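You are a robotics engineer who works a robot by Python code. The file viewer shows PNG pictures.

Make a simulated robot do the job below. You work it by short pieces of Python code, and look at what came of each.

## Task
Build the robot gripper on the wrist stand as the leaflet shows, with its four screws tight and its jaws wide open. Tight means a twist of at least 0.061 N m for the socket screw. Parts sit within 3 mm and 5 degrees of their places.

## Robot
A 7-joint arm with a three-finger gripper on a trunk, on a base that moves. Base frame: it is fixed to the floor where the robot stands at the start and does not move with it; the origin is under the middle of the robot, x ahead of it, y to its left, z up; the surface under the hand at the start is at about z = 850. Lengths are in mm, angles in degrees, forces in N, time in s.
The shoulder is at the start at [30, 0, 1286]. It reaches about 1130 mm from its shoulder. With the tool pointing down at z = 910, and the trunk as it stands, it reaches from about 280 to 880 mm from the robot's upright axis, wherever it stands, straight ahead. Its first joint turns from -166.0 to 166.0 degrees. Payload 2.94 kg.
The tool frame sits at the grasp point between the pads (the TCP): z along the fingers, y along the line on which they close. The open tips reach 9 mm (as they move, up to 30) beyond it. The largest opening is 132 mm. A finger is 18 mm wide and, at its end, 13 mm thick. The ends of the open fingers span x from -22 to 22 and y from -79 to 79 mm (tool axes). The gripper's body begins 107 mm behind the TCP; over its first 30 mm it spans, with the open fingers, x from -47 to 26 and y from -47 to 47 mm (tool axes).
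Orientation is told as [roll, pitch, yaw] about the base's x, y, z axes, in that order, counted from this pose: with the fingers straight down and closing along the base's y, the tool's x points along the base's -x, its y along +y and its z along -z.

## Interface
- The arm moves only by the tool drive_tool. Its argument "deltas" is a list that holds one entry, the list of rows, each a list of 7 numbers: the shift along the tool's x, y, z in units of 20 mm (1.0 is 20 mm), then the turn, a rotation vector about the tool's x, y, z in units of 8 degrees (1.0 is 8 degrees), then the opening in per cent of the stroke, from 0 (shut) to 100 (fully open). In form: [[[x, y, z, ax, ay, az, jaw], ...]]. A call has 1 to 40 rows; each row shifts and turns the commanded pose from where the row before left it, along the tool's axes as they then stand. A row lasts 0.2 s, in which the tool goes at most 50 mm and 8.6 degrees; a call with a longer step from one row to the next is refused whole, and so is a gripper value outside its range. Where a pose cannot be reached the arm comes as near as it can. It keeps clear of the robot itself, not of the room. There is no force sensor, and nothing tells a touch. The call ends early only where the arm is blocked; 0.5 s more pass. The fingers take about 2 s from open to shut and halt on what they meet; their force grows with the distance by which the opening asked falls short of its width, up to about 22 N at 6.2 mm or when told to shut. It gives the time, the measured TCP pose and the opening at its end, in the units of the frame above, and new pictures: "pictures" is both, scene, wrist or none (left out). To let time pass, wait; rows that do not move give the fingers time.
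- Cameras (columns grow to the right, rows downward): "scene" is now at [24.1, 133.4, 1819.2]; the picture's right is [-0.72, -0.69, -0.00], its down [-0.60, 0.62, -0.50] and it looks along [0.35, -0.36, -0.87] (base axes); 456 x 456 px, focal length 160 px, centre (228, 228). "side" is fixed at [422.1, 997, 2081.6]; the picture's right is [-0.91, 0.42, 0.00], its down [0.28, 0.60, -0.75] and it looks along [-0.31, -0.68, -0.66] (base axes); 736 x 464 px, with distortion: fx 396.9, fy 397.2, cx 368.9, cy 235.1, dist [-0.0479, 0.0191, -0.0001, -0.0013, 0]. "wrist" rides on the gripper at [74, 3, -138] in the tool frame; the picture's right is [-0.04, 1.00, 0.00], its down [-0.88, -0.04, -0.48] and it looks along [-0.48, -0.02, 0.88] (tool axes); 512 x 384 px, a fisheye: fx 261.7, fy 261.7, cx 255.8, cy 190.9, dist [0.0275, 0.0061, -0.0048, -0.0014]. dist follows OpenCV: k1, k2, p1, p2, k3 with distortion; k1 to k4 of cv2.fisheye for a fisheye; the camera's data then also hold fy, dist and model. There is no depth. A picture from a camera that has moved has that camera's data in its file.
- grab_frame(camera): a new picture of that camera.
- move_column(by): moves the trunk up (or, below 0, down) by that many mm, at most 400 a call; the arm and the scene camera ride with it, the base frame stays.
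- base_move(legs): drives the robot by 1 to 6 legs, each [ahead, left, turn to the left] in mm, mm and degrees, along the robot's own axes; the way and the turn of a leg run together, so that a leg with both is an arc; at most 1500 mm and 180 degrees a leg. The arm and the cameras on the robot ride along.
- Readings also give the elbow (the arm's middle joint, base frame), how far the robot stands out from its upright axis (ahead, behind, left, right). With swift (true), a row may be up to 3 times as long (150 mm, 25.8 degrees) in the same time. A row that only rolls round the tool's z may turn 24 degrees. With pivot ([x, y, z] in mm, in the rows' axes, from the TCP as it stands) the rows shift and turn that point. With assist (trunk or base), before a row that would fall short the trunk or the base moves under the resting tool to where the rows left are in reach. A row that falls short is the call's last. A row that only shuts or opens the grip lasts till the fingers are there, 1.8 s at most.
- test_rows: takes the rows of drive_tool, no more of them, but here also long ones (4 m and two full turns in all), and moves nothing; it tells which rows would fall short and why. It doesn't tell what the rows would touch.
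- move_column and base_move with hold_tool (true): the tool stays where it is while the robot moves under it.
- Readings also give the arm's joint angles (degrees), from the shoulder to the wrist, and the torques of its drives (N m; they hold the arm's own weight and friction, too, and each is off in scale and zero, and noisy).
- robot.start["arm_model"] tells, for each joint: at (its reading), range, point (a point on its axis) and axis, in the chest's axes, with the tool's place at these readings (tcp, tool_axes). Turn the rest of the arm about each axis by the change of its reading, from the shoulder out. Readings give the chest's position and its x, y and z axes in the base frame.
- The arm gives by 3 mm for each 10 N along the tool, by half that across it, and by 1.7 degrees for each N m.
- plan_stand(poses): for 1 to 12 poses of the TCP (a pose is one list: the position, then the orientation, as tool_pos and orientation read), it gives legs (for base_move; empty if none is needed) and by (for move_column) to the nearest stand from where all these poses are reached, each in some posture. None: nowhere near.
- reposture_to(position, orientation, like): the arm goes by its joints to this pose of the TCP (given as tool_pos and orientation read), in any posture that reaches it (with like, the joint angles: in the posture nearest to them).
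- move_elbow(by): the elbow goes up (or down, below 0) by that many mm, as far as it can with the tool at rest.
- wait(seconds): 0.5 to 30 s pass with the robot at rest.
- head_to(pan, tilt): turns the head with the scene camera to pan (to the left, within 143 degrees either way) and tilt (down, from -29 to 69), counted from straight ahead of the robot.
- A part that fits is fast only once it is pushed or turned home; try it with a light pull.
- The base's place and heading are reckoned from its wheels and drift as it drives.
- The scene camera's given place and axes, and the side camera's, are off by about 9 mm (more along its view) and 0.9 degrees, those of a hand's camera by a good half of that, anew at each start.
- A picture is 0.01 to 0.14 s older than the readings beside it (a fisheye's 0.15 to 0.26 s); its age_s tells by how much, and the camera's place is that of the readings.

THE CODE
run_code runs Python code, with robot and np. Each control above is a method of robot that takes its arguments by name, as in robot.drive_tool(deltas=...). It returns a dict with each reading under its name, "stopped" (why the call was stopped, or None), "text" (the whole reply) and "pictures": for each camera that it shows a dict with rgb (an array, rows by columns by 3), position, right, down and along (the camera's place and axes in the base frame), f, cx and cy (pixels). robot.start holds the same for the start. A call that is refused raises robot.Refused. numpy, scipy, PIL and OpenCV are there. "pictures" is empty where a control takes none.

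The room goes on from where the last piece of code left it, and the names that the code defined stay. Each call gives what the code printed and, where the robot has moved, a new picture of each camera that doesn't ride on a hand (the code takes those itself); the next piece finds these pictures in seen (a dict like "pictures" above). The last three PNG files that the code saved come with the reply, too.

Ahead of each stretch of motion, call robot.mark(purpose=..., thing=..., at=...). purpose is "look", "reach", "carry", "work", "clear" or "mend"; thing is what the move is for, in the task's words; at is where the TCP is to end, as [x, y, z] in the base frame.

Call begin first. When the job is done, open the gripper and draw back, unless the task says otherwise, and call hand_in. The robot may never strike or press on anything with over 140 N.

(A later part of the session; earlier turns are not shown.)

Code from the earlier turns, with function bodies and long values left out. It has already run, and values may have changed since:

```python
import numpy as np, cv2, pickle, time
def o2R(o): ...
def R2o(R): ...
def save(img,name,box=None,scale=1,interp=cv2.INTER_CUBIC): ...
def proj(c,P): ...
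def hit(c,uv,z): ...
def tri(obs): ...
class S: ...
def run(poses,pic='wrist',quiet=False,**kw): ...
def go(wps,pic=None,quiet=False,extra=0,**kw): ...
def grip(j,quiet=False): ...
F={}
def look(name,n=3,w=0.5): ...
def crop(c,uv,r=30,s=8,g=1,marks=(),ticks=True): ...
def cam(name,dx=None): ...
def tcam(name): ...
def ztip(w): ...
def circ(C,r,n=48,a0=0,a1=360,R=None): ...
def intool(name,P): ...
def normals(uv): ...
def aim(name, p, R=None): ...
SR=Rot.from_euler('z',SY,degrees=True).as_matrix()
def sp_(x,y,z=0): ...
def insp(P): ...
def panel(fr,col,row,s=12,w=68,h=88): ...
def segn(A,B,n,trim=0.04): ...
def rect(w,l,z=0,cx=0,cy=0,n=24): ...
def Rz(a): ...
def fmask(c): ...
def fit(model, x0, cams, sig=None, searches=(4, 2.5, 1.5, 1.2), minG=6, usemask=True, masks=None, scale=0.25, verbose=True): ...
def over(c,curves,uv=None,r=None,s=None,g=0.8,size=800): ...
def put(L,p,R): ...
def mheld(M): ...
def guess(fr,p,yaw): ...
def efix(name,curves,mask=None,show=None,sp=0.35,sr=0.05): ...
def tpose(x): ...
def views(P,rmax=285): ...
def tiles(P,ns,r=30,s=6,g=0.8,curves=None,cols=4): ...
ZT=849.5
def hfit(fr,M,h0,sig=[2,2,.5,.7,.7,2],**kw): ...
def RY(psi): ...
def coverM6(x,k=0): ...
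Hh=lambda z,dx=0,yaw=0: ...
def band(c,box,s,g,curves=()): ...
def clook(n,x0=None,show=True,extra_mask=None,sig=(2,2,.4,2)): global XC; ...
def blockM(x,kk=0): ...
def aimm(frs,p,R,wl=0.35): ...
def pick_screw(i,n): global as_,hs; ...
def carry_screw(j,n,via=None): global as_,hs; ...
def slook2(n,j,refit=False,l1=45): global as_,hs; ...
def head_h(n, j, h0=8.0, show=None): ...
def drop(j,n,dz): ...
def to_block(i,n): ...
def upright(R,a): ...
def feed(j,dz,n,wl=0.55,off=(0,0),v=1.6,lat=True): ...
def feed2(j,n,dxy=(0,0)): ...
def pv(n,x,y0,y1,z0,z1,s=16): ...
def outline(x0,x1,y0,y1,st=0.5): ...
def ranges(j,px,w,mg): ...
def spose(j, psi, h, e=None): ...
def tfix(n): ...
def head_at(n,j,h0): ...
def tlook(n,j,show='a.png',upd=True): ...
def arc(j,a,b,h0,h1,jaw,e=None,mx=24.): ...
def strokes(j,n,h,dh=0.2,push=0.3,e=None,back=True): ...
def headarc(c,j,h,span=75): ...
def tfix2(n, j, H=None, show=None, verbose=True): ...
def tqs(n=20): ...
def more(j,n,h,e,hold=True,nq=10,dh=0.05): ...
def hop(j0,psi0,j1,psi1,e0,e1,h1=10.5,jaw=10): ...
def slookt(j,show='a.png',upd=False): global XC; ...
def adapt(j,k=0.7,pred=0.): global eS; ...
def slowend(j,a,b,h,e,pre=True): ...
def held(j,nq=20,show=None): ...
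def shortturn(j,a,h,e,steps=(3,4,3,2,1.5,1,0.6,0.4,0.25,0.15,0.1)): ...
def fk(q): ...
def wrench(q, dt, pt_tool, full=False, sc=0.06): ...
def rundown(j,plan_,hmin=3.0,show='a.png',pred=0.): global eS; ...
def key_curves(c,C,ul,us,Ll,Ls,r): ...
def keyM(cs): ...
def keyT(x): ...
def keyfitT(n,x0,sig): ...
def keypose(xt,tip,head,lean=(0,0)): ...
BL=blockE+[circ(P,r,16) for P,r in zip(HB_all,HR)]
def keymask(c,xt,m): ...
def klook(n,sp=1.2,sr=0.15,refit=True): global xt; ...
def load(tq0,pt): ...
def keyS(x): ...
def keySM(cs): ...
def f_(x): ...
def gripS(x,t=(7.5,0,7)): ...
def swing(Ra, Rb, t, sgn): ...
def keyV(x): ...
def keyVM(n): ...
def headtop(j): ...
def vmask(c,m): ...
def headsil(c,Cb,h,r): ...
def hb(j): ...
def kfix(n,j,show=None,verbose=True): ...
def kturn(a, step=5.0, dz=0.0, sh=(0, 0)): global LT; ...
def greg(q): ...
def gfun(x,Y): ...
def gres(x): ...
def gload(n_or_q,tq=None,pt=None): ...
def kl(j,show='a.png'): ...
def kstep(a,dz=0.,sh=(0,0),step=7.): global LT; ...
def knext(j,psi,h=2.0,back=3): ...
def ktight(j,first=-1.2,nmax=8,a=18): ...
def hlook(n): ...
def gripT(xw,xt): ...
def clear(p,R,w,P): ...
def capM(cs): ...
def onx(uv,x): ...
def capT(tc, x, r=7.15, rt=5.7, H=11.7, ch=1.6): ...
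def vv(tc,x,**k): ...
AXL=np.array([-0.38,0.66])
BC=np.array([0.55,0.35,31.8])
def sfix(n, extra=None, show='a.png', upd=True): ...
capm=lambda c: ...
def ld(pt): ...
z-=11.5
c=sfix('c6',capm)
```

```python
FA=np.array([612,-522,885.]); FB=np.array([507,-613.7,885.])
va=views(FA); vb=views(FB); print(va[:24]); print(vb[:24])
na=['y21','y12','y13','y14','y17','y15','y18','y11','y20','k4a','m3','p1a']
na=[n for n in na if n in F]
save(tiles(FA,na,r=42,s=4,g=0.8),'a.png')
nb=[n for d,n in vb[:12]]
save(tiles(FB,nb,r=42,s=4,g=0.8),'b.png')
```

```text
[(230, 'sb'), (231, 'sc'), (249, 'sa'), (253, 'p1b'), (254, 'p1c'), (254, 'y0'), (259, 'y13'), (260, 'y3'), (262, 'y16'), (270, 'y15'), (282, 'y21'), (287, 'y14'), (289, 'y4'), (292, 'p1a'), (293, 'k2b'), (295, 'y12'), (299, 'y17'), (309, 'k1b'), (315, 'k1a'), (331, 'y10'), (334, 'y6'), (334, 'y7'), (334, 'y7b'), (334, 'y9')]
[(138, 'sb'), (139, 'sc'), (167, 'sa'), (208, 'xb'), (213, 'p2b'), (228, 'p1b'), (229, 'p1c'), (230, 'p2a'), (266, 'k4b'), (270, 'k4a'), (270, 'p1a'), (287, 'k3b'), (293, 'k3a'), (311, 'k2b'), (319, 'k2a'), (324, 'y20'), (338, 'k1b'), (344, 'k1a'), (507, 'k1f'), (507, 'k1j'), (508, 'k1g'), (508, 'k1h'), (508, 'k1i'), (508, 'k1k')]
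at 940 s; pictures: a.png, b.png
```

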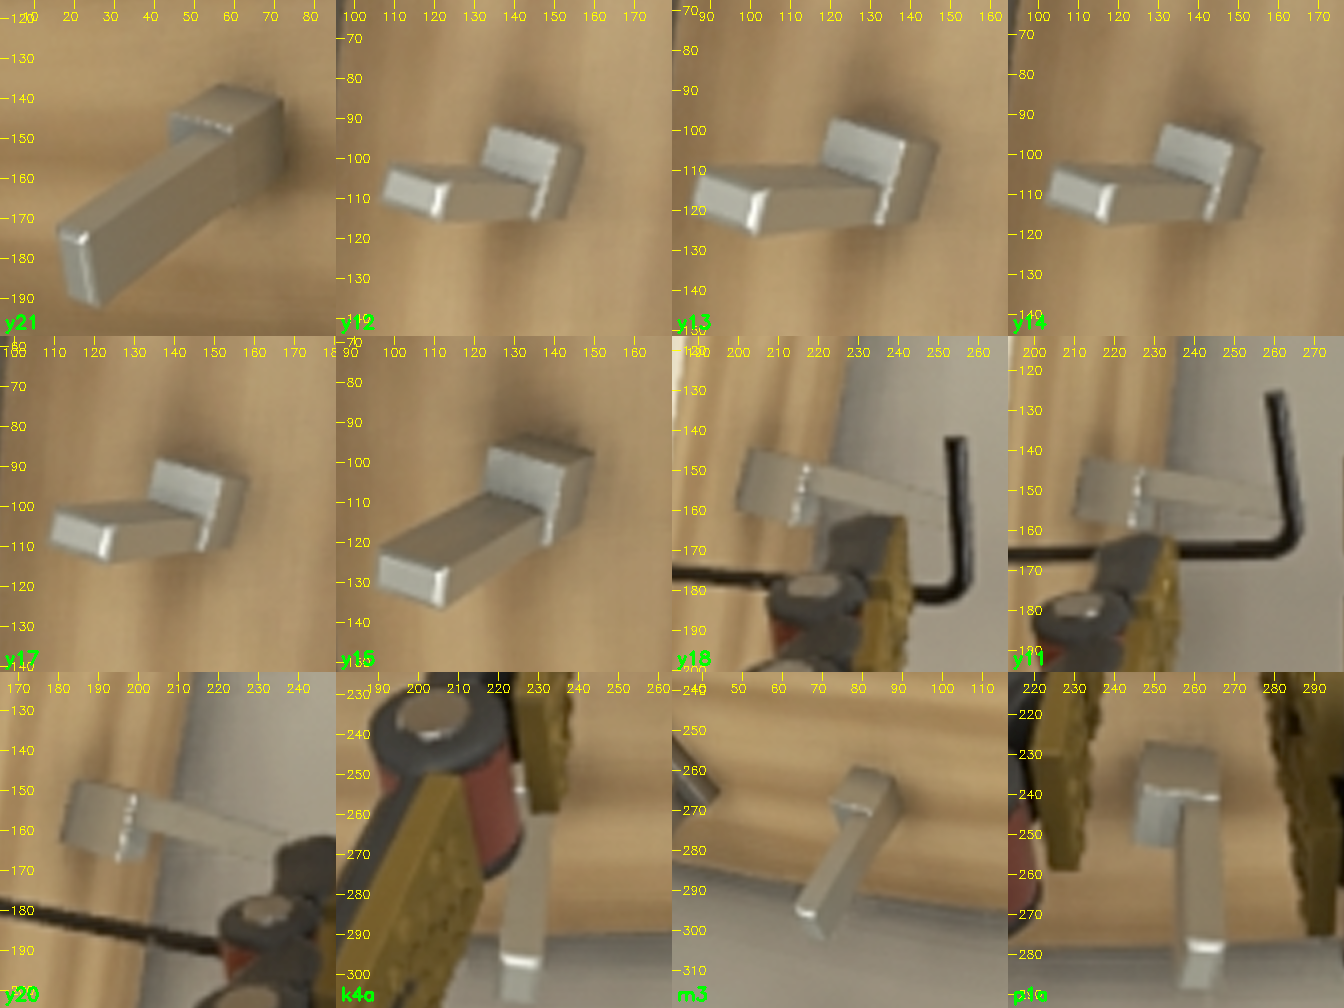

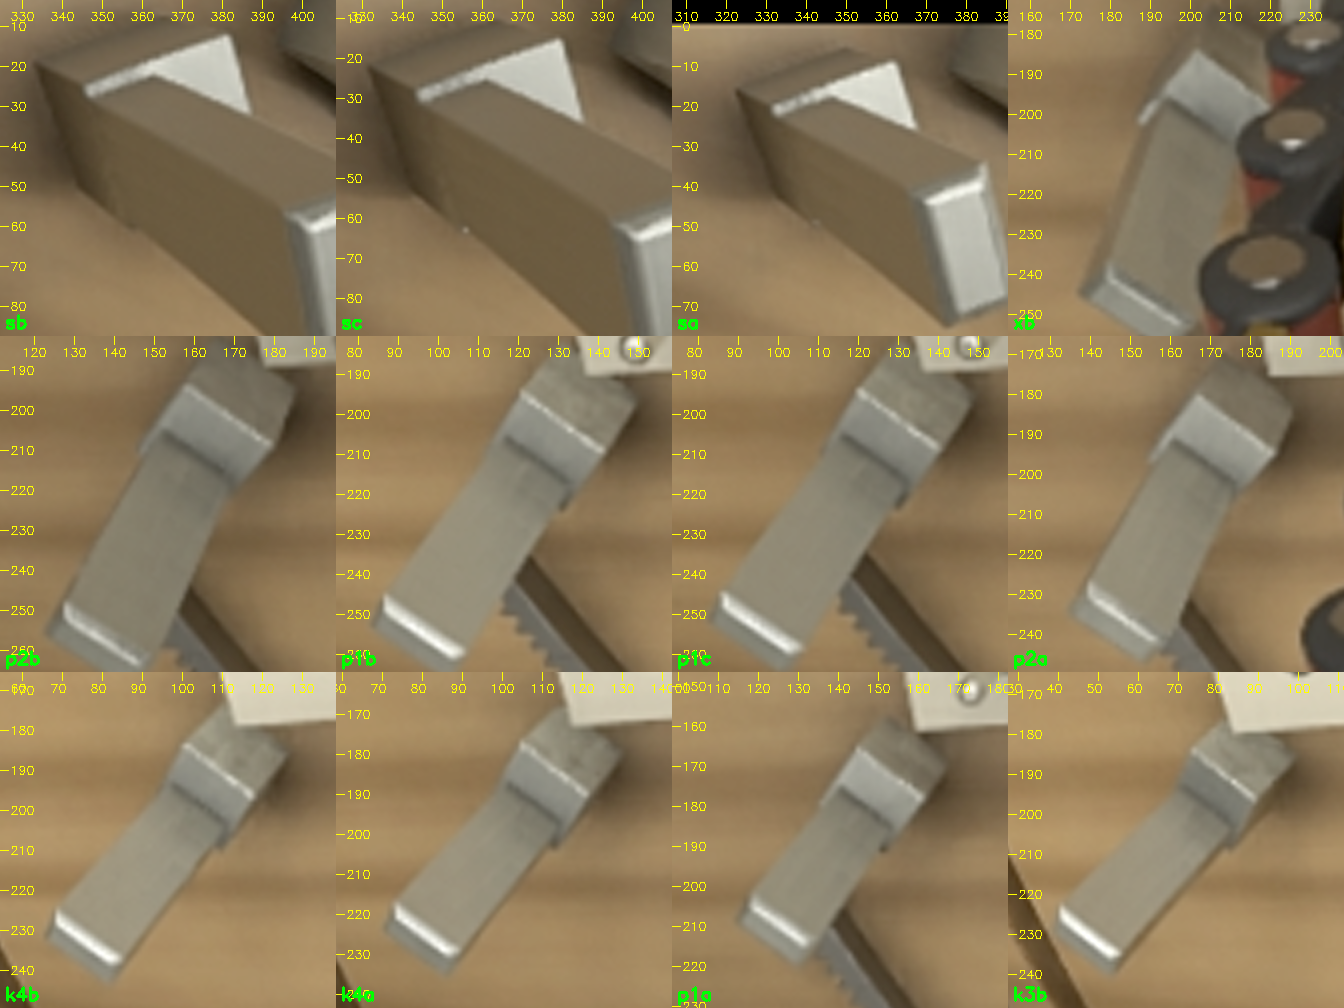

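```python
def box_edges_all(lo,hi,n=10,trim=0.12):
    E=[]
    for ax in range(3):
        o=[a for a in range(3) if a!=ax]
        for s0 in(0,1):
            for s1 in(0,1):
                A=np.zeros(3);B=np.zeros(3); A[ax]=lo[ax];B[ax]=hi[ax]
                A[o[0]]=B[o[0]]=(lo,hi)[s0][o[0]]; A[o[1]]=B[o[1]]=(lo,hi)[s1][o[1]]
                E.append(segn(A,B,n,trim))
    return E
def occl(P,cl,boxes,eps=0.3):
    out=np.zeros(len(P),bool); d=cl-P
    for lo,hi in boxes:
        lo=np.array(lo)+eps; hi=np.array(hi)-eps
        with np.errstate(all='ignore'):
            t0=(lo-P)/d; t1=(hi-P)/d
        tn=np.minimum(t0,t1).max(1); tf=np.maximum(t0,t1).min(1); out|=(tn<tf)&(tf>0)&(tn<1)
    return out
def fboxes(g):
    Wx,Wy,h0,bw,bt,H,off=g
    return [([-Wx/2,-Wy/2,0],[Wx/2,Wy/2,h0]),([-bw/2,Wy/2-off-bt,h0-1],[bw/2,Wy/2-off,H])]
def fedges(g):
    b=fboxes(g); E=box_edges_all(*b[0]); lo=list(b[1][0]); lo[2]=g[2]; E2=box_edges_all(lo,b[1][1],14)
    return E+E2
def vis_slices(E,boxes,cl,skip=()):
    out=[]
    for i,q in enumerate(E):
        if i in skip: continue
        ok=~occl(q,cl,boxes,0.05)&~occl(q,cl+[3,3,3],boxes,0.05)&~occl(q,cl-[3,3,3],boxes,0.05); s=None
        for k,o in enumerate(list(ok)+[False]):
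            if o and s is None: s=k
            if not o and s is not None:
                if k-s>=3: out.append((i,slice(s,k)))
                s=None
    return out
SKIP=(3,14)   # flush edges between blade and socket
GF=np.array([20,20,19,16,8,77,0.])
def fingerM(cs,x0,g0,which):
    sl=[vis_slices(fedges(g0),fboxes(g0),(c['position']-[x0[3*w],x0[3*w+1],ZT+.3])@Rz(x0[3*w+2]),SKIP) for c,w in zip(cs,which)]
    def M(x,k):
        w=which[k]; E=fedges(x[6:13]); R=Rz(x[3*w+2]); p=np.array([x[3*w],x[3*w+1],ZT+.3]); return [E[i][s]@R.T+p for i,s in sl[k]]
    return M
for i,q in enumerate(fedges(GF)): print(i,q[0],q[-1])
A_top=tri([(cam('y21'),(20.5,182)),(cam('y12'),(115.5,108)),(cam('y15'),(104.5,129)),(cam('p1a'),(261.5,283.5))]); print(A_top)
B_top=tri([(cam('sa'),(378.5,55)),(cam('p2a'),(146,239)),(cam('k4a'),(81,228)),(cam('p1a'),(124.5,212))]); print(B_top)
print('A dir',hit(cam('y12'),(121,111),A_top[0][2])-hit(cam('y12'),(109,106),A_top[0][2]),'B dir',hit(cam('k4a'),(89,231),B_top[0][2])-hit(cam('k4a'),(73,221),B_top[0][2]))
```

```text
0 [ -7.6 -10.    0. ] [  7.6 -10.    0. ]
1 [ -7.6 -10.   19. ] [  7.6 -10.   19. ]
2 [-7.6 10.   0. ] [ 7.6 10.   0. ]
3 [-7.6 10.  19. ] [ 7.6 10.  19. ]
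4 [-10.   -7.6   0. ] [-10.    7.6   0. ]
5 [-10.   -7.6  19. ] [-10.    7.6  19. ]
6 [10.  -7.6  0. ] [10.   7.6  0. ]
7 [10.  -7.6 19. ] [10.   7.6 19. ]
8 [-10.   -10.     2.28] [-10.   -10.    16.72]
9 [-10.    10.     2.28] [-10.    10.    16.72]
10 [ 10.   -10.     2.28] [ 10.   -10.    16.72]
11 [10.   10.    2.28] [10.   10.   16.72]
12 [-6.08  2.   19.  ] [ 6.08  2.   19.  ]
13 [-6.08  2.   77.  ] [ 6.08  2.   77.  ]
14 [-6.08 10.   19.  ] [ 6.08 10.   19.  ]
15 [-6.08 10.   77.  ] [ 6.08 10.   77.  ]
16 [-8.    2.96 19.  ] [-8.    9.04 19.  ]
17 [-8.    2.96 77.  ] [-8.    9.04 77.  ]
18 [ 8.    2.96 19.  ] [ 8.    9.04 19.  ]
19 [ 8.    2.96 77.  ] [ 8.    9.04 77.  ]
20 [-8.    2.   25.96] [-8.    2.   70.04]
21 [-8.   10.   25.96] [-8.   10.   70.04]
22 [ 8.    2.   25.96] [ 8.    2.   70.04]
23 [ 8.   10.   25.96] [ 8.   10.   70.04]
(array([ 616.65, -517.29,  927.1 ]), [array([-0.33, -0.12]), array([-0.31,  0.15]), array([-0.46, -0.06]), array([ 0.12, -0.64])])
(array([ 507.65, -613.69,  926.07]), [array([-0.45,  0.89]), array([ 1.11, -0.23]), array([-1.31, -0.63]), array([0.21, 0.32])])
A dir [-12.44   6.55   0.  ] B dir [12.64 10.86  0.  ]
at 940 s; pictures: none, as the robot has not moved
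```

```python
nA=['y21','y12','y13','y15','y17','p1a','y18','y0']; nB=['sa','p2b','p1b','p2a','k4a','p1a','k3b','k2b']
cs=[cam(n) for n in nA+nB]; which=[0]*len(nA)+[1]*len(nB)
xf=np.r_[614.4,-522.9,-22,503.7,-609.2,-139,GF]
for se in((5,3,2),(2,1.5,1.2)):
    M=fingerM(cs,xf,xf[6:],which); xf=fit(M,xf,cs,sig=[3,3,10,3,3,10,2,2,3,2,2,2,1],searches=se,minG=4)
ims=[crop(c,proj(c,[xf[3*w],xf[3*w+1],888]),48,3.6 if False else 4,0.8,[proj(c,q) for q in M(xf,k)]) for k,(c,w) in enumerate(zip(cs,which))]
save(np.vstack([np.hstack(ims[i:i+4]) for i in(0,4)]),'a.png'); save(np.vstack([np.hstack(ims[i:i+4]) for i in(8,12)]),'b.png')
save(np.hstack([panel('l2',0,2,10),panel('l2',1,2,10)]),'c.png')
```

```text
fit [ 614.84 -522.32  -23.91  503.62 -608.29 -145.99   21.76   21.87   22.03   17.37    9.65   76.71    0.27] sd [0.04 0.04 0.18 0.03 0.04 0.15 0.05 0.08 0.07 0.05 0.06 0.05 0.08] n 2776 inl 0.64 med 0.34
fit [ 614.84 -522.36  -24.27  503.62 -608.27 -145.8    21.75   21.9    21.95   17.49    9.76   76.67    0.2 ] sd [0.02 0.03 0.1  0.02 0.02 0.09 0.03 0.05 0.04 0.03 0.03 0.03 0.05] n 2593 inl 0.74 med 0.27
at 940 s; pictures: a.png, b.png, c.png
```

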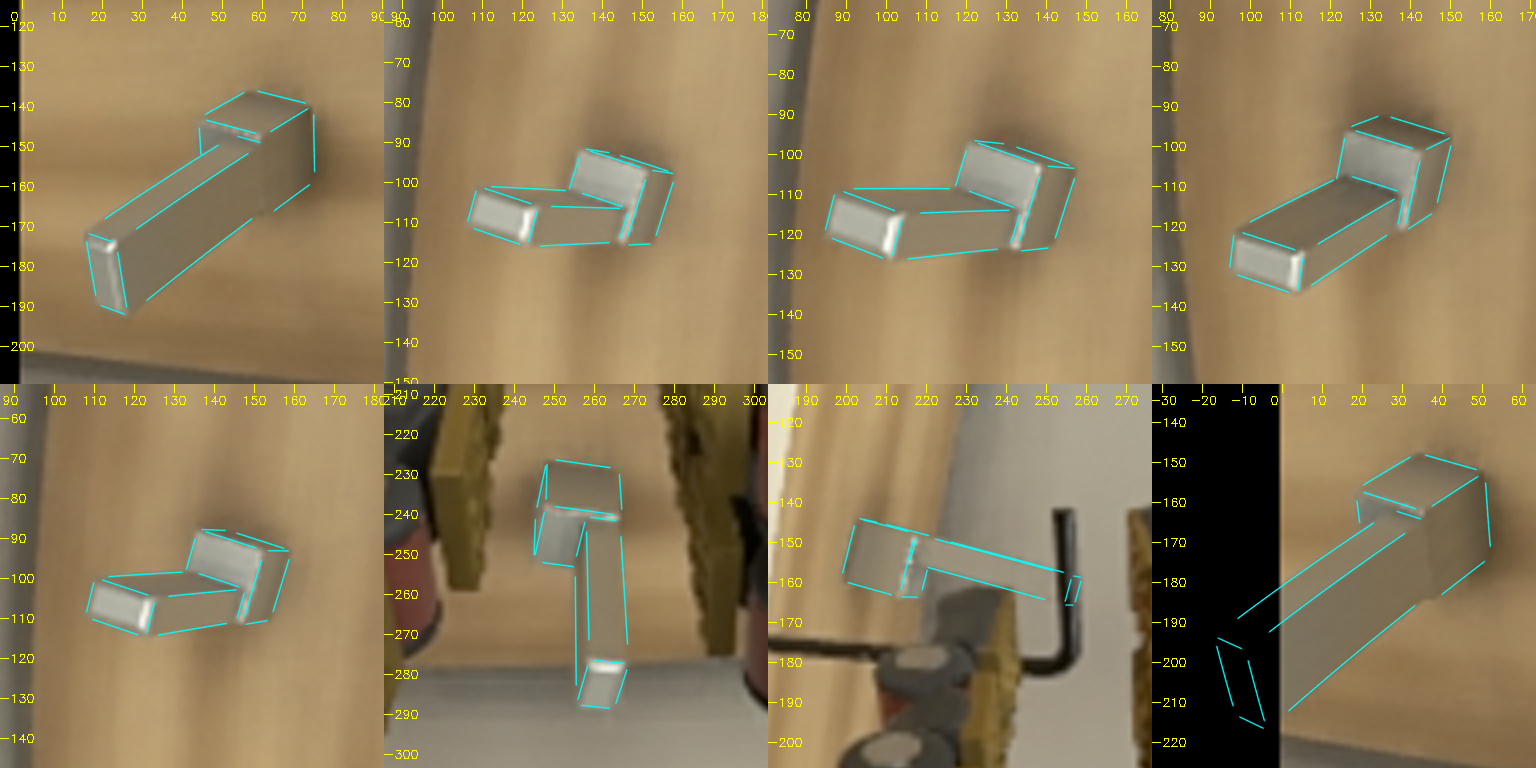

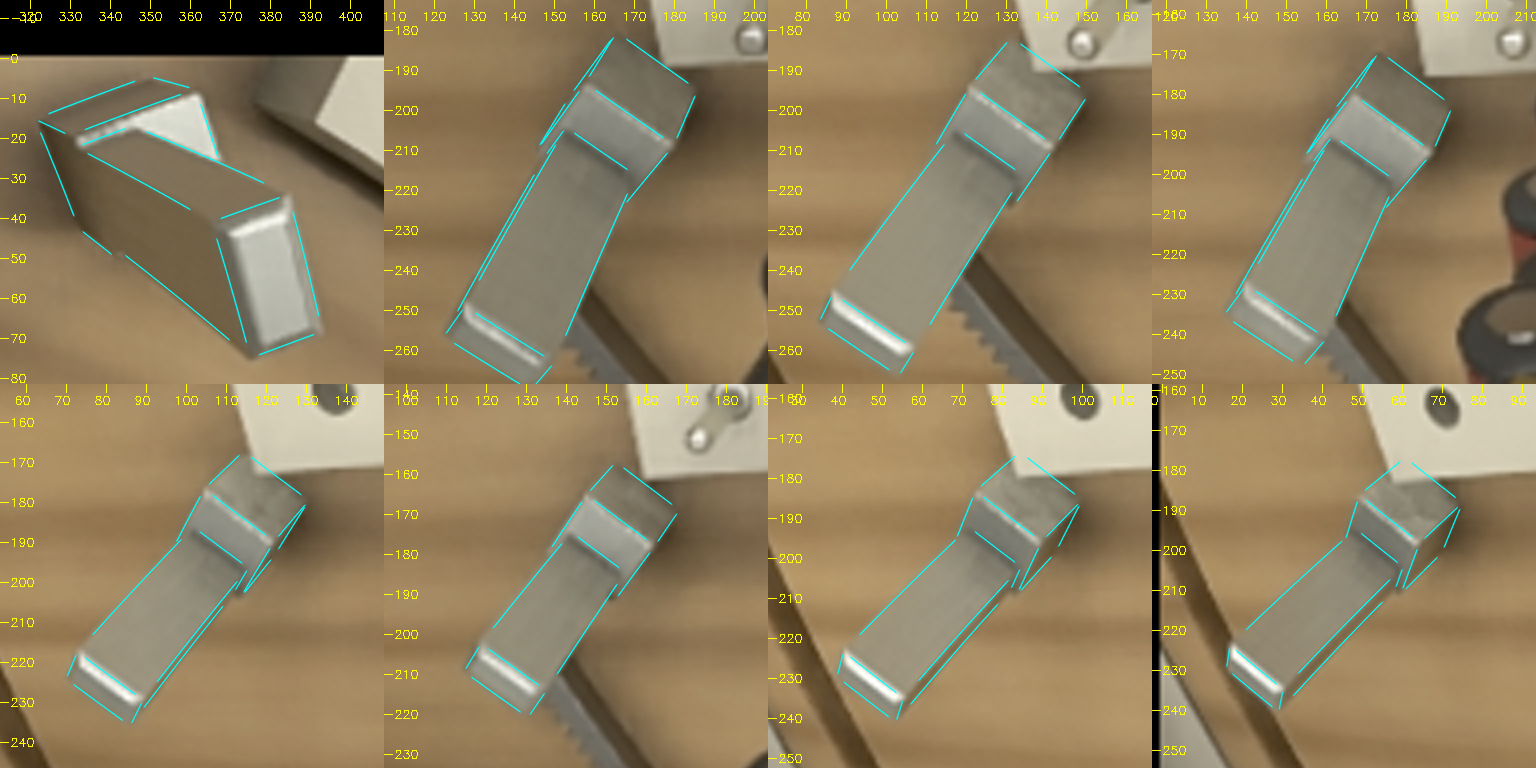

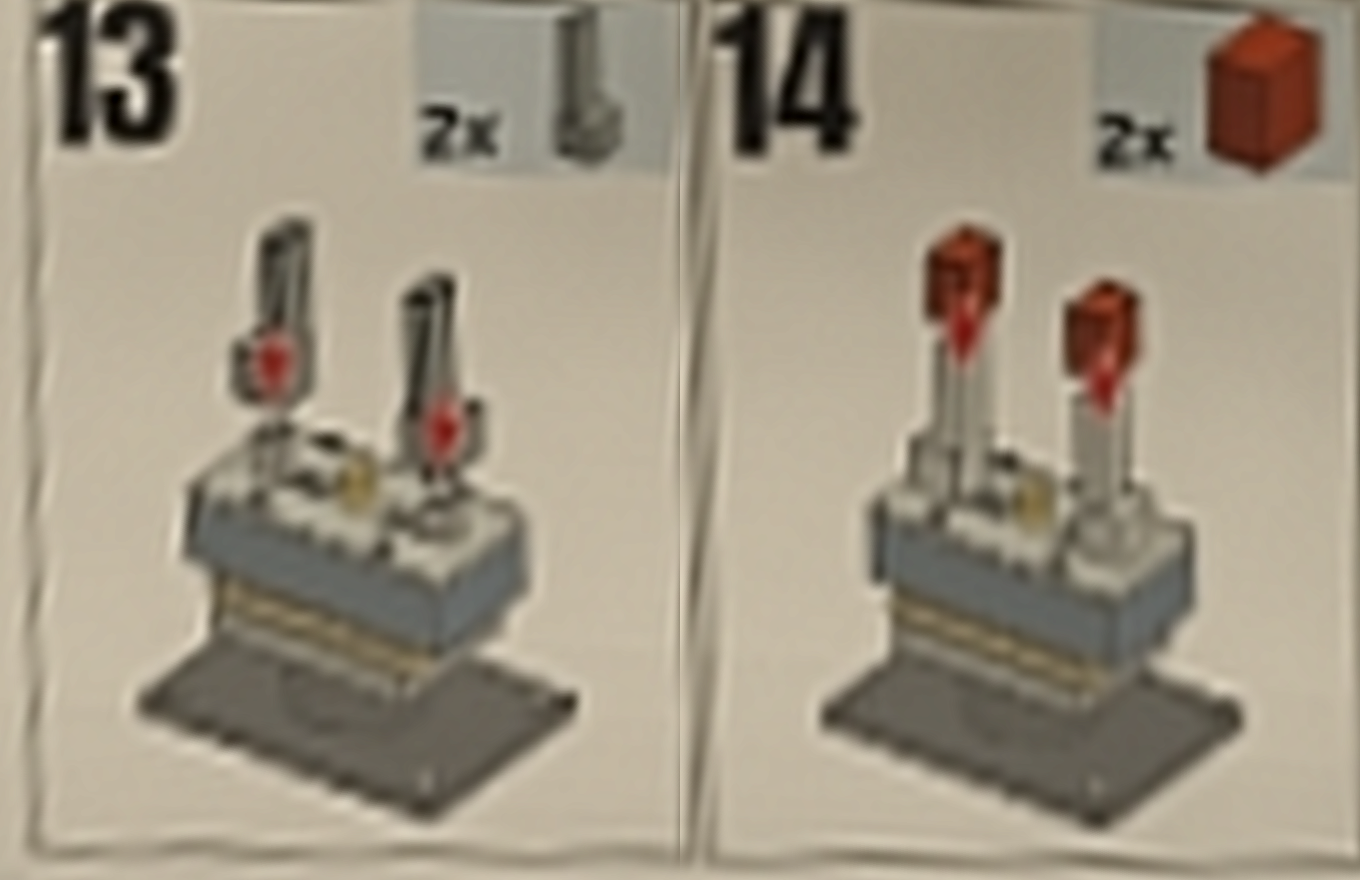

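```python
GF=xf[6:].copy(); XFA=xf[:3].copy(); XFB=xf[3:6].copy(); YB=GF[1]/2-GF[6]-GF[4]/2; print(YB,ztip(9.5))
def fgrip(x,flip,dep=22.):
    top=np.array([x[0],x[1],ZT+.3])+Rz(x[2])@np.array([0,YB,GF[5]]); R=o2R([0,0,x[2]+(180 if flip else 0)])
    return top+[0,0,ztip(9.5)+0.4-dep],R
pg,Rg=fgrip(XFA,False); print(pg,R2o(Rg))
robot.mark(purpose='clear',thing='yellow cap',at=list(S.p+[0,0,45]))
go([(S.p+[0,0,7.2],None,None)],v=4,acc=3,quiet=True); grip(15)
go([(S.p+[0,0,32],None,None)],v=16,acc=7,quiet=True)
c=sfix('c7',lambda c:[np.vstack([circ(sp_(*AXL,z),7.6,12) for z in(46,61)])]); save(crop(c,proj(c,sp_(0,0,55)),85,6,0.8),'b.png')
```

```text
5.867375297978659 26.52962605428369
[ 617.25 -517.01  931.4 ] [  0.     0.   -24.27]
t 941.8 pos [408.5, -169.2, 979.5] ori [0.1, -3.1, -11.3] w 19.2 err [-0.9  0.5 -0.1] [ 0.08 -0.12  0.14] 
  q [24.7, 12.2, 35.5, 116.1, 3.6, 13.1, -16.9] tq [-0.03, -21.49, -17.07, -5.82, -0.12, -0.13, 0.03] chest z 1295.7
c7 dx [ 0.23 -0.38  0.36  0.01  0.02 -0.  ] err [-0.92  1.    0.28] [ 0.1  -0.09  0.12]
at 944 s; pictures: scene, side, a.png, b.png
```

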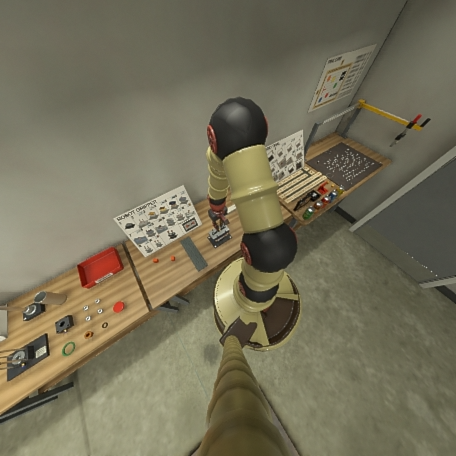

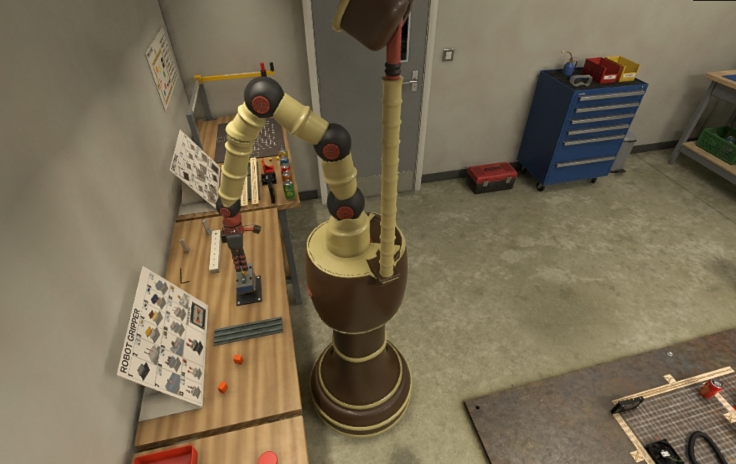

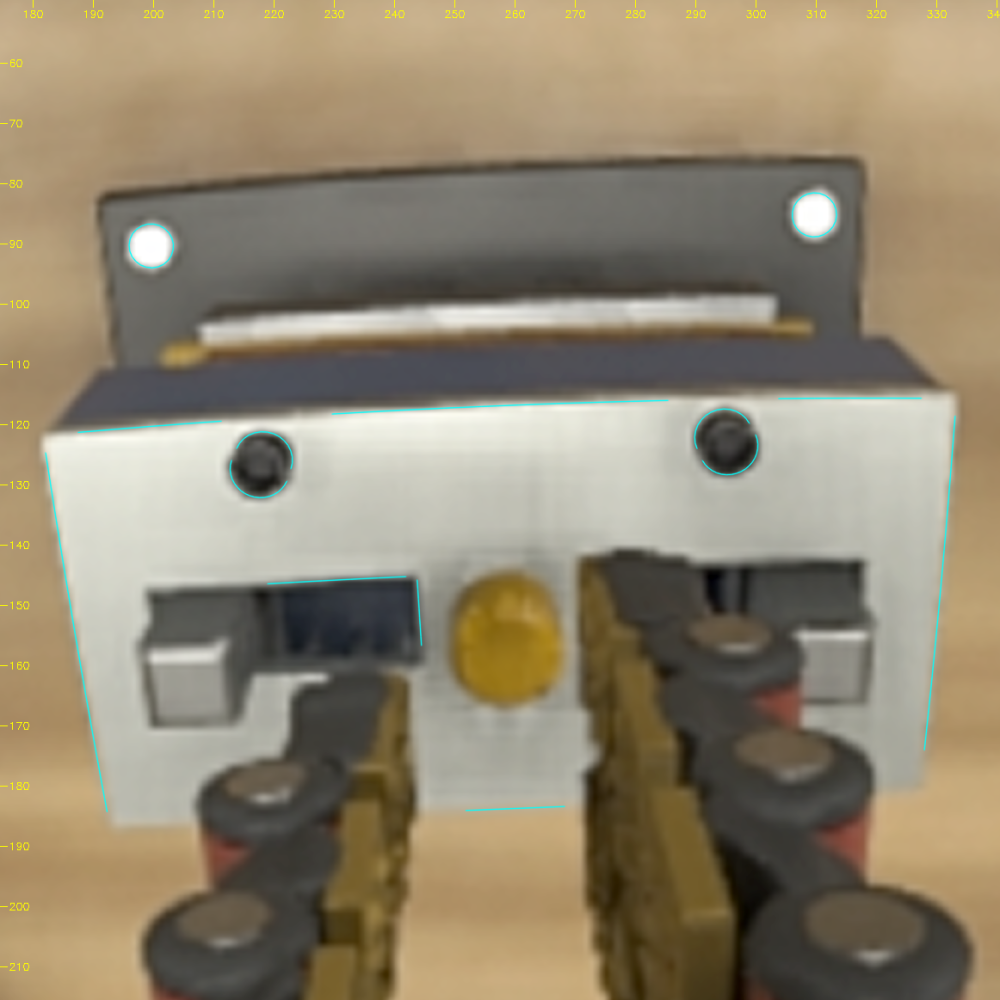

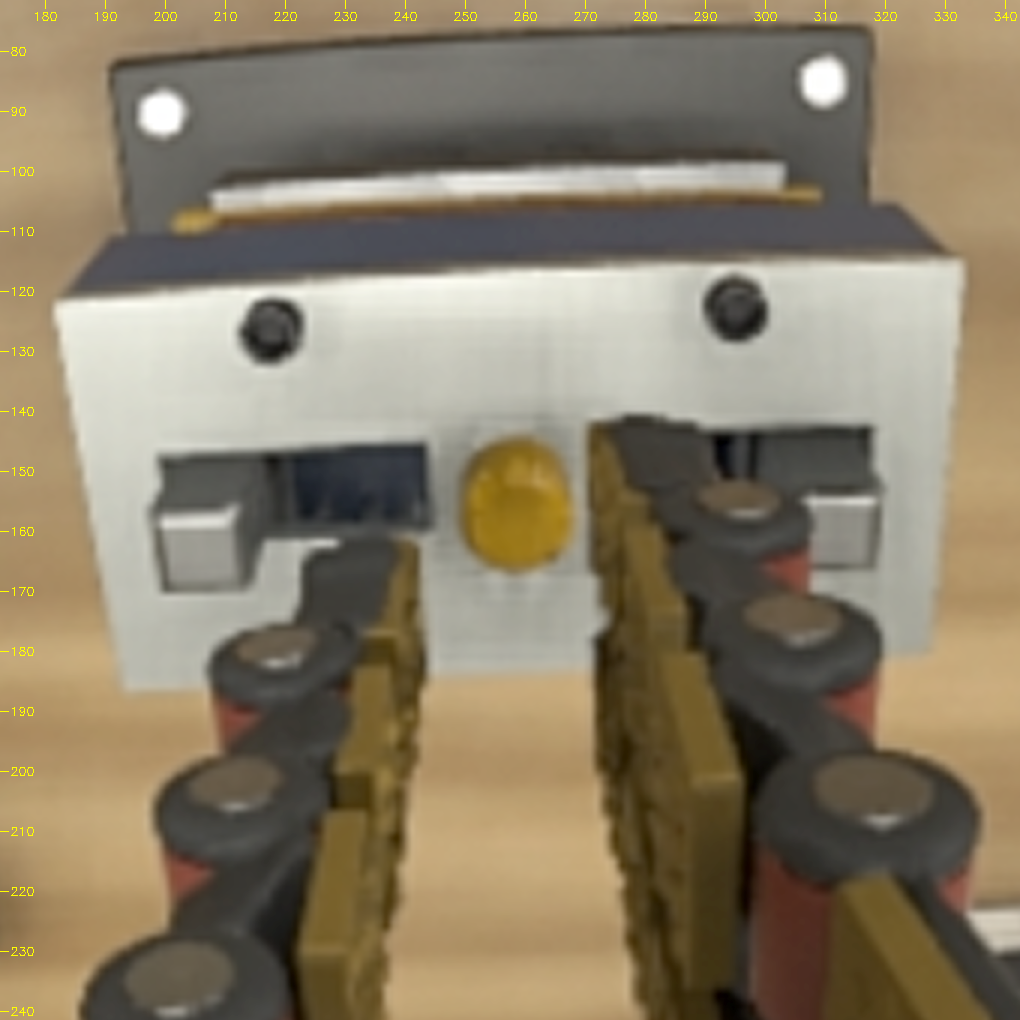

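```python
robot.mark(purpose='reach',thing='finger',at=list(pg))
eF=np.array([0.0,1.5,-0.3]); ph=pg-eF+[0,0,36]
go([(S.p+[10,-15,16],None,None),(ph+[-25,40,35],Rg,20),(ph,Rg,20)])
look('f0',4); efix('f0',BL,fmask(cam('f0')),sp=.6,sr=.06); c=cam('f0')
def ffit(ns,x0,sig=(2,2,3)):
    cs=[cam(n) for n in ns]; xx=np.r_[x0,0,0,0,GF]; M=fingerM(cs,xx,GF,[0]*len(cs)); M2=lambda x,k:M(np.r_[x,0,0,0,GF],k)
    x=fit(M2,x0,cs,sig=sig,searches=(3,2,1.5,1.2),minG=4); save(over(cs[-1],M2(x,len(cs)-1),size=700),'a.png'); return x
XFA2=ffit(['f0'],XFA)
ns=['c0','c1','c2','c3','c7','z4','z5','z6','z8','z9','z13','z18','z19','z25']; cs=[cam(n) for n in ns]
def postM(x,k):
    L=[]
    for i in(0,1): L+=put(rect(x[6],x[7],n=7),sp_(x[3*i],x[3*i+1],x[8]),SR@Rz(x[3*i+2]))
    return L
xp=fit(postM,[-0.3,-40.6,0,-0.3,40.5,0,10.2,10.2,65.5],cs,sig=[1,1,1,1,1,1,.6,.6,.8],searches=(1.5,1.2,1.0))
save(np.vstack([tiles(sp_(0,s*40.5,62),['c0','c2','c7','z5','z8','z19'],r=14,s=8,curves=postM(xp,0),cols=6) for s in(-1,1)]),'b.png')
```

```text
t 947.2 pos [614.8, -516.8, 965.7] ori [-0.2, 0.0, -24.3] w 26.6 err [-2.5  1.7 -2. ] [-0.18  0.08 -0.03] 
  q [41.5, 57.4, 12.7, 55.4, 0.0, 54.1, -17.2] tq [-0.2, -43.5, -24.34, -13.05, 0.0, -0.14, -0.05] chest z 1286.6
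f0 efix dx [ 0.3  -0.19  0.31 -0.01  0.01  0.01] pose [ 615.88 -516.47  966.08] [ -0.06  -0.03 -24.36] err [-1.37  2.03 -1.62] [-0.06  0.   -0.09]
fit [ 614.63 -522.57  -23.64] sd [0.04 0.04 0.26] n 139 inl 0.91 med 0.19
fit [ -0.76 -40.84  -0.42   0.57  41.87  -0.62  11.02  10.85  64.29] sd [0.03 0.02 0.28 0.03 0.03 0.32 0.03 0.03 0.07] n 594 inl 0.89 med 0.16
at 948 s; pictures: scene, side, a.png, b.png
```

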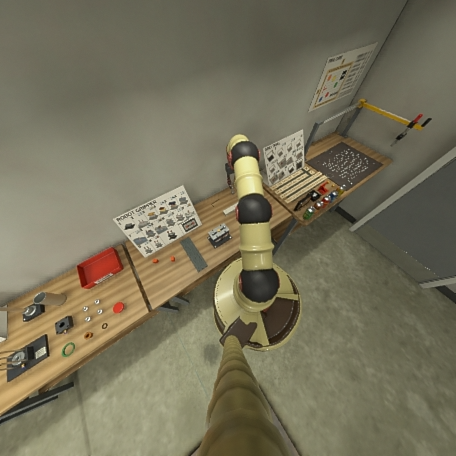

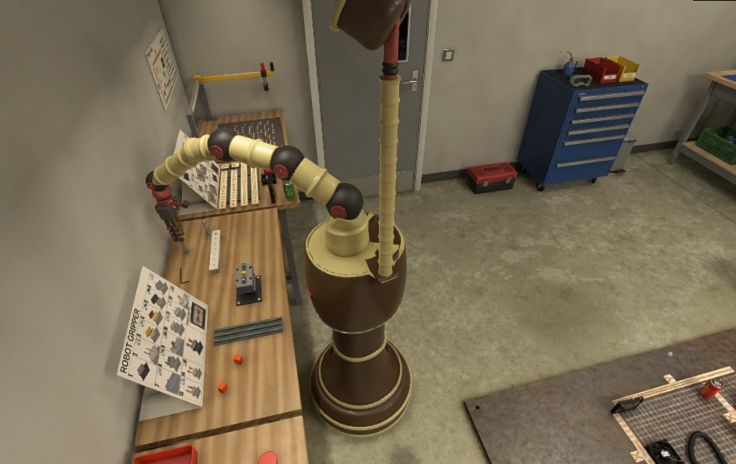

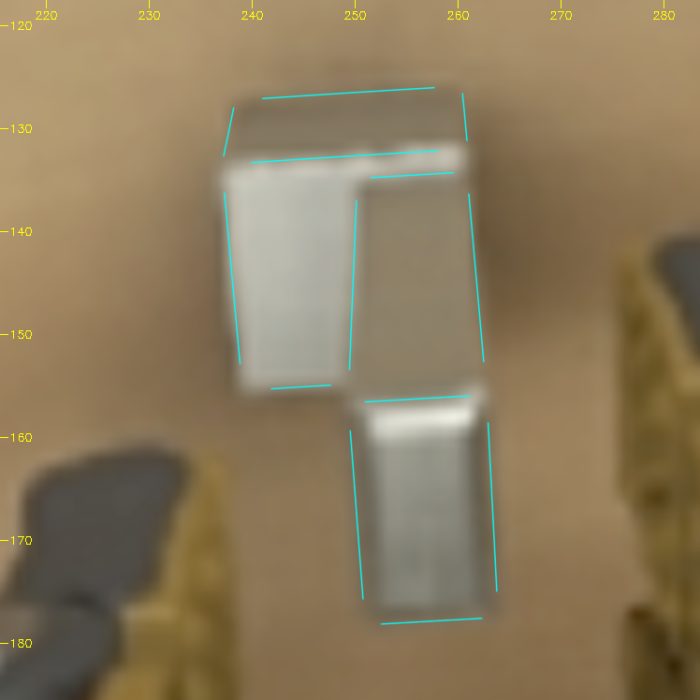

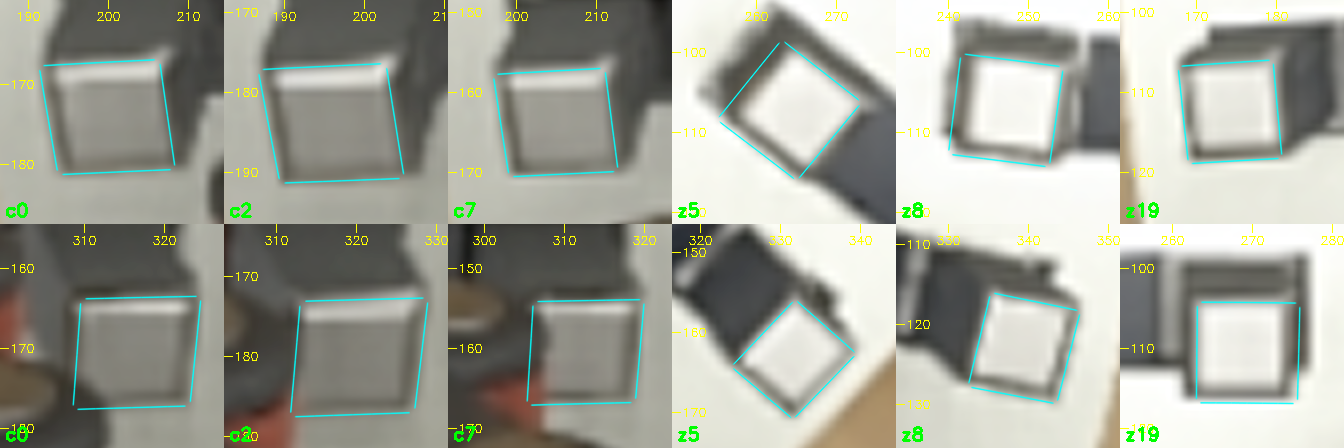

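```python
ns=['z0','z3','z4','z5','z6','z8','z9','z11','z12','z13','z15','z18','z19','z20','z25']; cs=[cam(n) for n in ns]
def postM2(x,k):
    L=[]
    for i in(0,1):
        for q in put(rect(x[6],x[7],n=7),sp_(x[3*i],x[3*i+1],x[8]),SR@Rz(x[3*i+2])):
            uv=proj(cs[k],q); nn=normals(uv)[3]; sg=np.sign((uv[3]-proj(cs[k],sp_(x[3*i],x[3*i+1],x[8])))@nn); L.append((q,-int(sg)))
    return L
xp=fit(postM2,[-0.7,-40.3,0,0.5,41.4,0,9.4,9.4,65.5],cs,sig=[1,1,1,1,1,1,.6,.6,.8],searches=(1.5,1.2,1.0),minG=15)
save(np.vstack([tiles(sp_(0,s*40.5,62),['c0','z4','z5','z8','z13','z19'],r=14,s=8,curves=postM(xp,0),cols=6) for s in(-1,1)]),'b.png')
pg,Rg=fgrip(XFA2,False); pc,Rc=aim('f0',pg,Rg)
go([(pc+[0,0,24],Rc,14),(pc,Rc,14)],v=11,acc=5)
look('f1',4); efix('f1',BL,fmask(cam('f1')),sp=.6,sr=.06); XFA3=ffit(['f1'],XFA2); print(intool('f1',fgrip(XFA3,False)[0]))
```

```text
fit [ -1.61 -39.92  -0.5   -0.29  41.11  -0.54   8.89   9.07  63.55] sd [0.02 0.02 0.29 0.03 0.03 0.37 0.03 0.03 0.08] n 643 inl 0.96 med 0.14
t 949.3 pos [618.7, -518.3, 933.3] ori [0.0, 0.0, -23.9] w 18.4 err [0.3 0.9 0.3] [-0.06  0.   -0.34] 
  q [41.4, 60.5, 12.9, 53.5, 0.0, 52.7, -17.7] tq [-0.35, -43.1, -23.64, -12.61, -0.04, 0.0, 0.03] chest z 1286.6
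f1 efix dx [-1.    0.05  0.48 -0.    0.02  0.01] pose [ 617.76 -517.38  933.15] [ -0.03   0.06 -23.87] err [-0.59  1.85  0.14] [-0.07  0.06 -0.31]
fit [ 614.77 -522.53  -23.3 ] sd [0.04 0.03 0.25] n 130 inl 0.88 med 0.21
[ 0.72 -0.05  1.76]
at 950 s; pictures: scene, side, b.png, a.png
```

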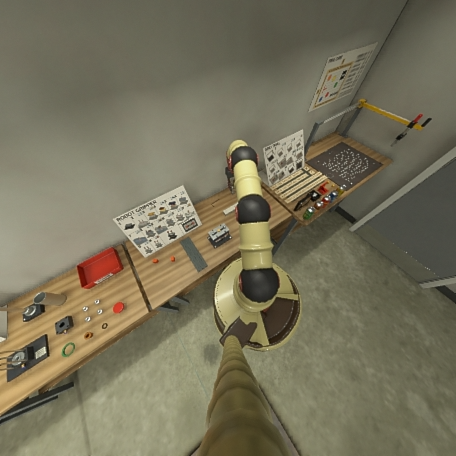

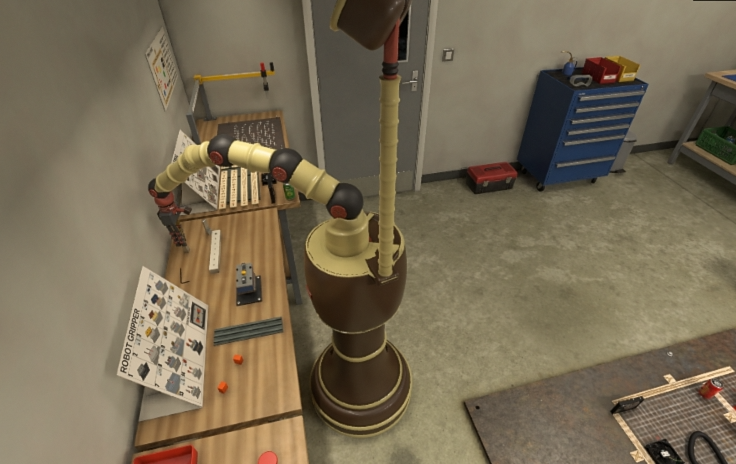

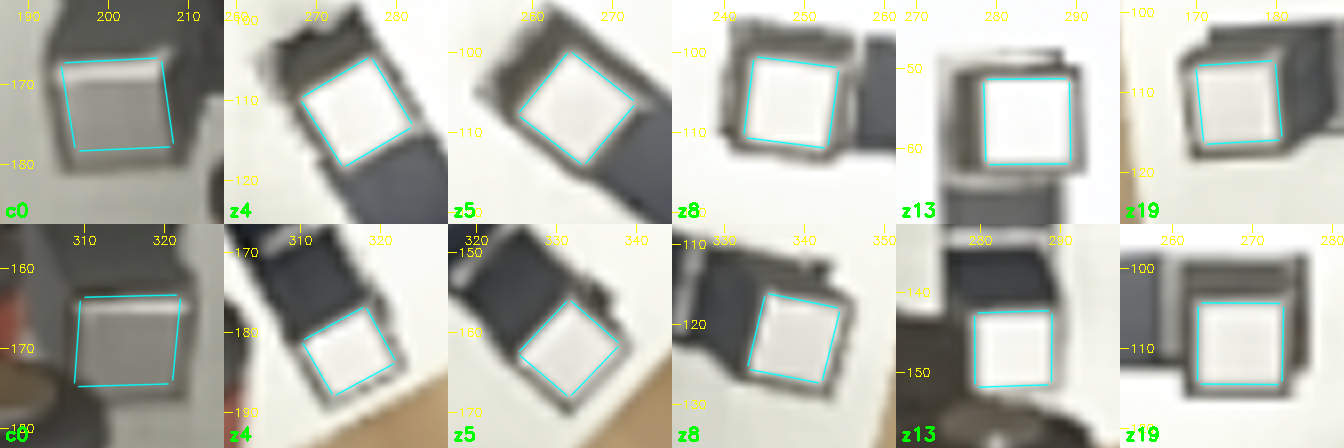

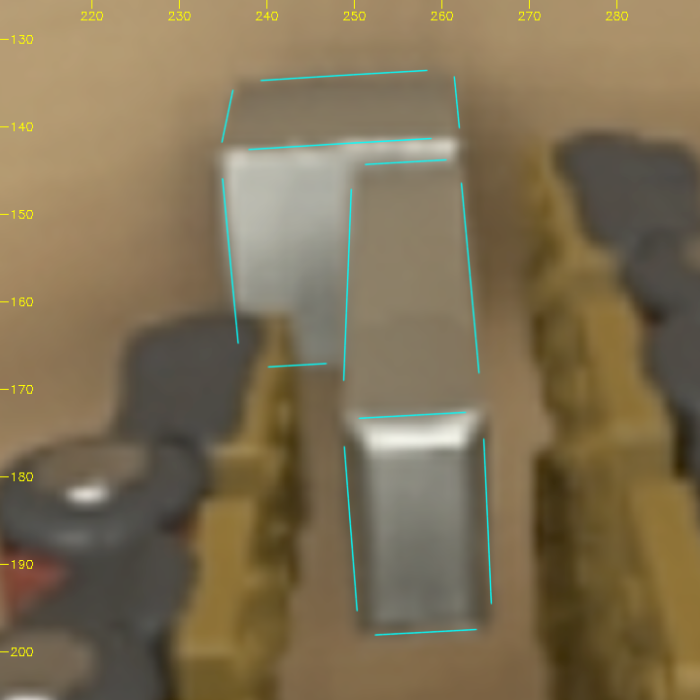

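```python
run([(S.p+S.R@np.array([0.5,0,1.5]),S.R,10)],pic=None,quiet=True); grip(0); print(ld([0,0,20]))
look('f2',4); efix('f2',BL,fmask(cam('f2')),sp=.6,sr=.06)
robot.mark(purpose='carry',thing='finger',at=list(sp_(0,-40,128)))
def fheld(n,h0,sig=[1.5,.6,.4,.6,1,1]):
    tc=tcam(n); t,Q=tpose(np.array(h0)); E=fedges(GF); sl=vis_slices(E,fboxes(GF),(tc['position']-t)@Q,SKIP); Mh=[E[i][s] for i,s in sl]
    h=hfit(n,Mh,h0,sig=sig,searches=(3,2,1.5,1.2),minG=4); save(over(tc,mheld(Mh)(h),size=800),'a.png'); return h
h0=guess('f2',[XFA3[0],XFA3[1],ZT+.3],XFA3[2]); print(h0); hA=fheld('f2',h0)
ns=['z0','z3','z4','z5','z6','z8','z9','z11','z12','z13','z15','z18','z19','z20','z25','c0','c1','c2','c3','c6','c7']; cs=[cam(n) for n in ns]
def postM3(x,k):
    L=postM2(x,k)
    if ns[k][0]=='c':
        out=[]
        for i in(0,1):
            four=L[4*i:4*i+4]; near=np.argmin([insp(q.mean(0))[0] for q,p in four])
            out+=[(q,-p if j==near else p) for j,(q,p) in enumerate(four)]
        return out
    return L
xp=fit(postM3,[-1.0,-39.9,-.5,0.3,41.1,-.5,9,9,65],cs,sig=[1,1,1,1,1,1,.6,.6,1.5],searches=(1.2,1.2,1.0),minG=8)
save(np.vstack([tiles(sp_(0,s*40.5,62),['c0','c2','z5','z8','z13','z19'],r=14,s=8,curves=postM(xp,0),cols=6) for s in(-1,1)]),'b.png')
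```

```text
t 951.7 pos [619.1, -517.7, 931.5] ori [-0.1, -0.2, -23.2] w 10.1 err [ 1.2  1.3 -0. ] [-0.24 -0.14  0.36] 
  q [41.4, 60.5, 13.1, 53.6, 0.0, 52.2, -18.2] tq [0.48, -43.87, -24.04, -12.56, -0.01, -0.04, -0.03] chest z 1286.6
[ 0.13 -0.07 -0.45 -0.01]
f2 efix dx [-1.1   0.41  0.26  0.    0.02 -0.02] pose [ 618.03 -517.04  931.63] [ -0.12  -0.17 -23.28] err [0.13 1.99 0.11] [-0.24 -0.1   0.27]
[ 1.06 -6.16 81.84 -0.12  0.17  0.01]
fit [ 0.99 -6.   82.41 -0.28  0.68 -0.75] sd [0.11 0.1  0.32 0.17 0.1  0.41] n 88 inl 0.93 med 0.16
fit [ -1.64 -39.99  -0.7   -0.38  40.97  -1.13   8.93   9.07  64.07] sd [0.02 0.02 0.26 0.03 0.03 0.35 0.03 0.03 0.06] n 799 inl 0.95 med 0.15
at 952 s; pictures: scene, side, a.png, b.png
```

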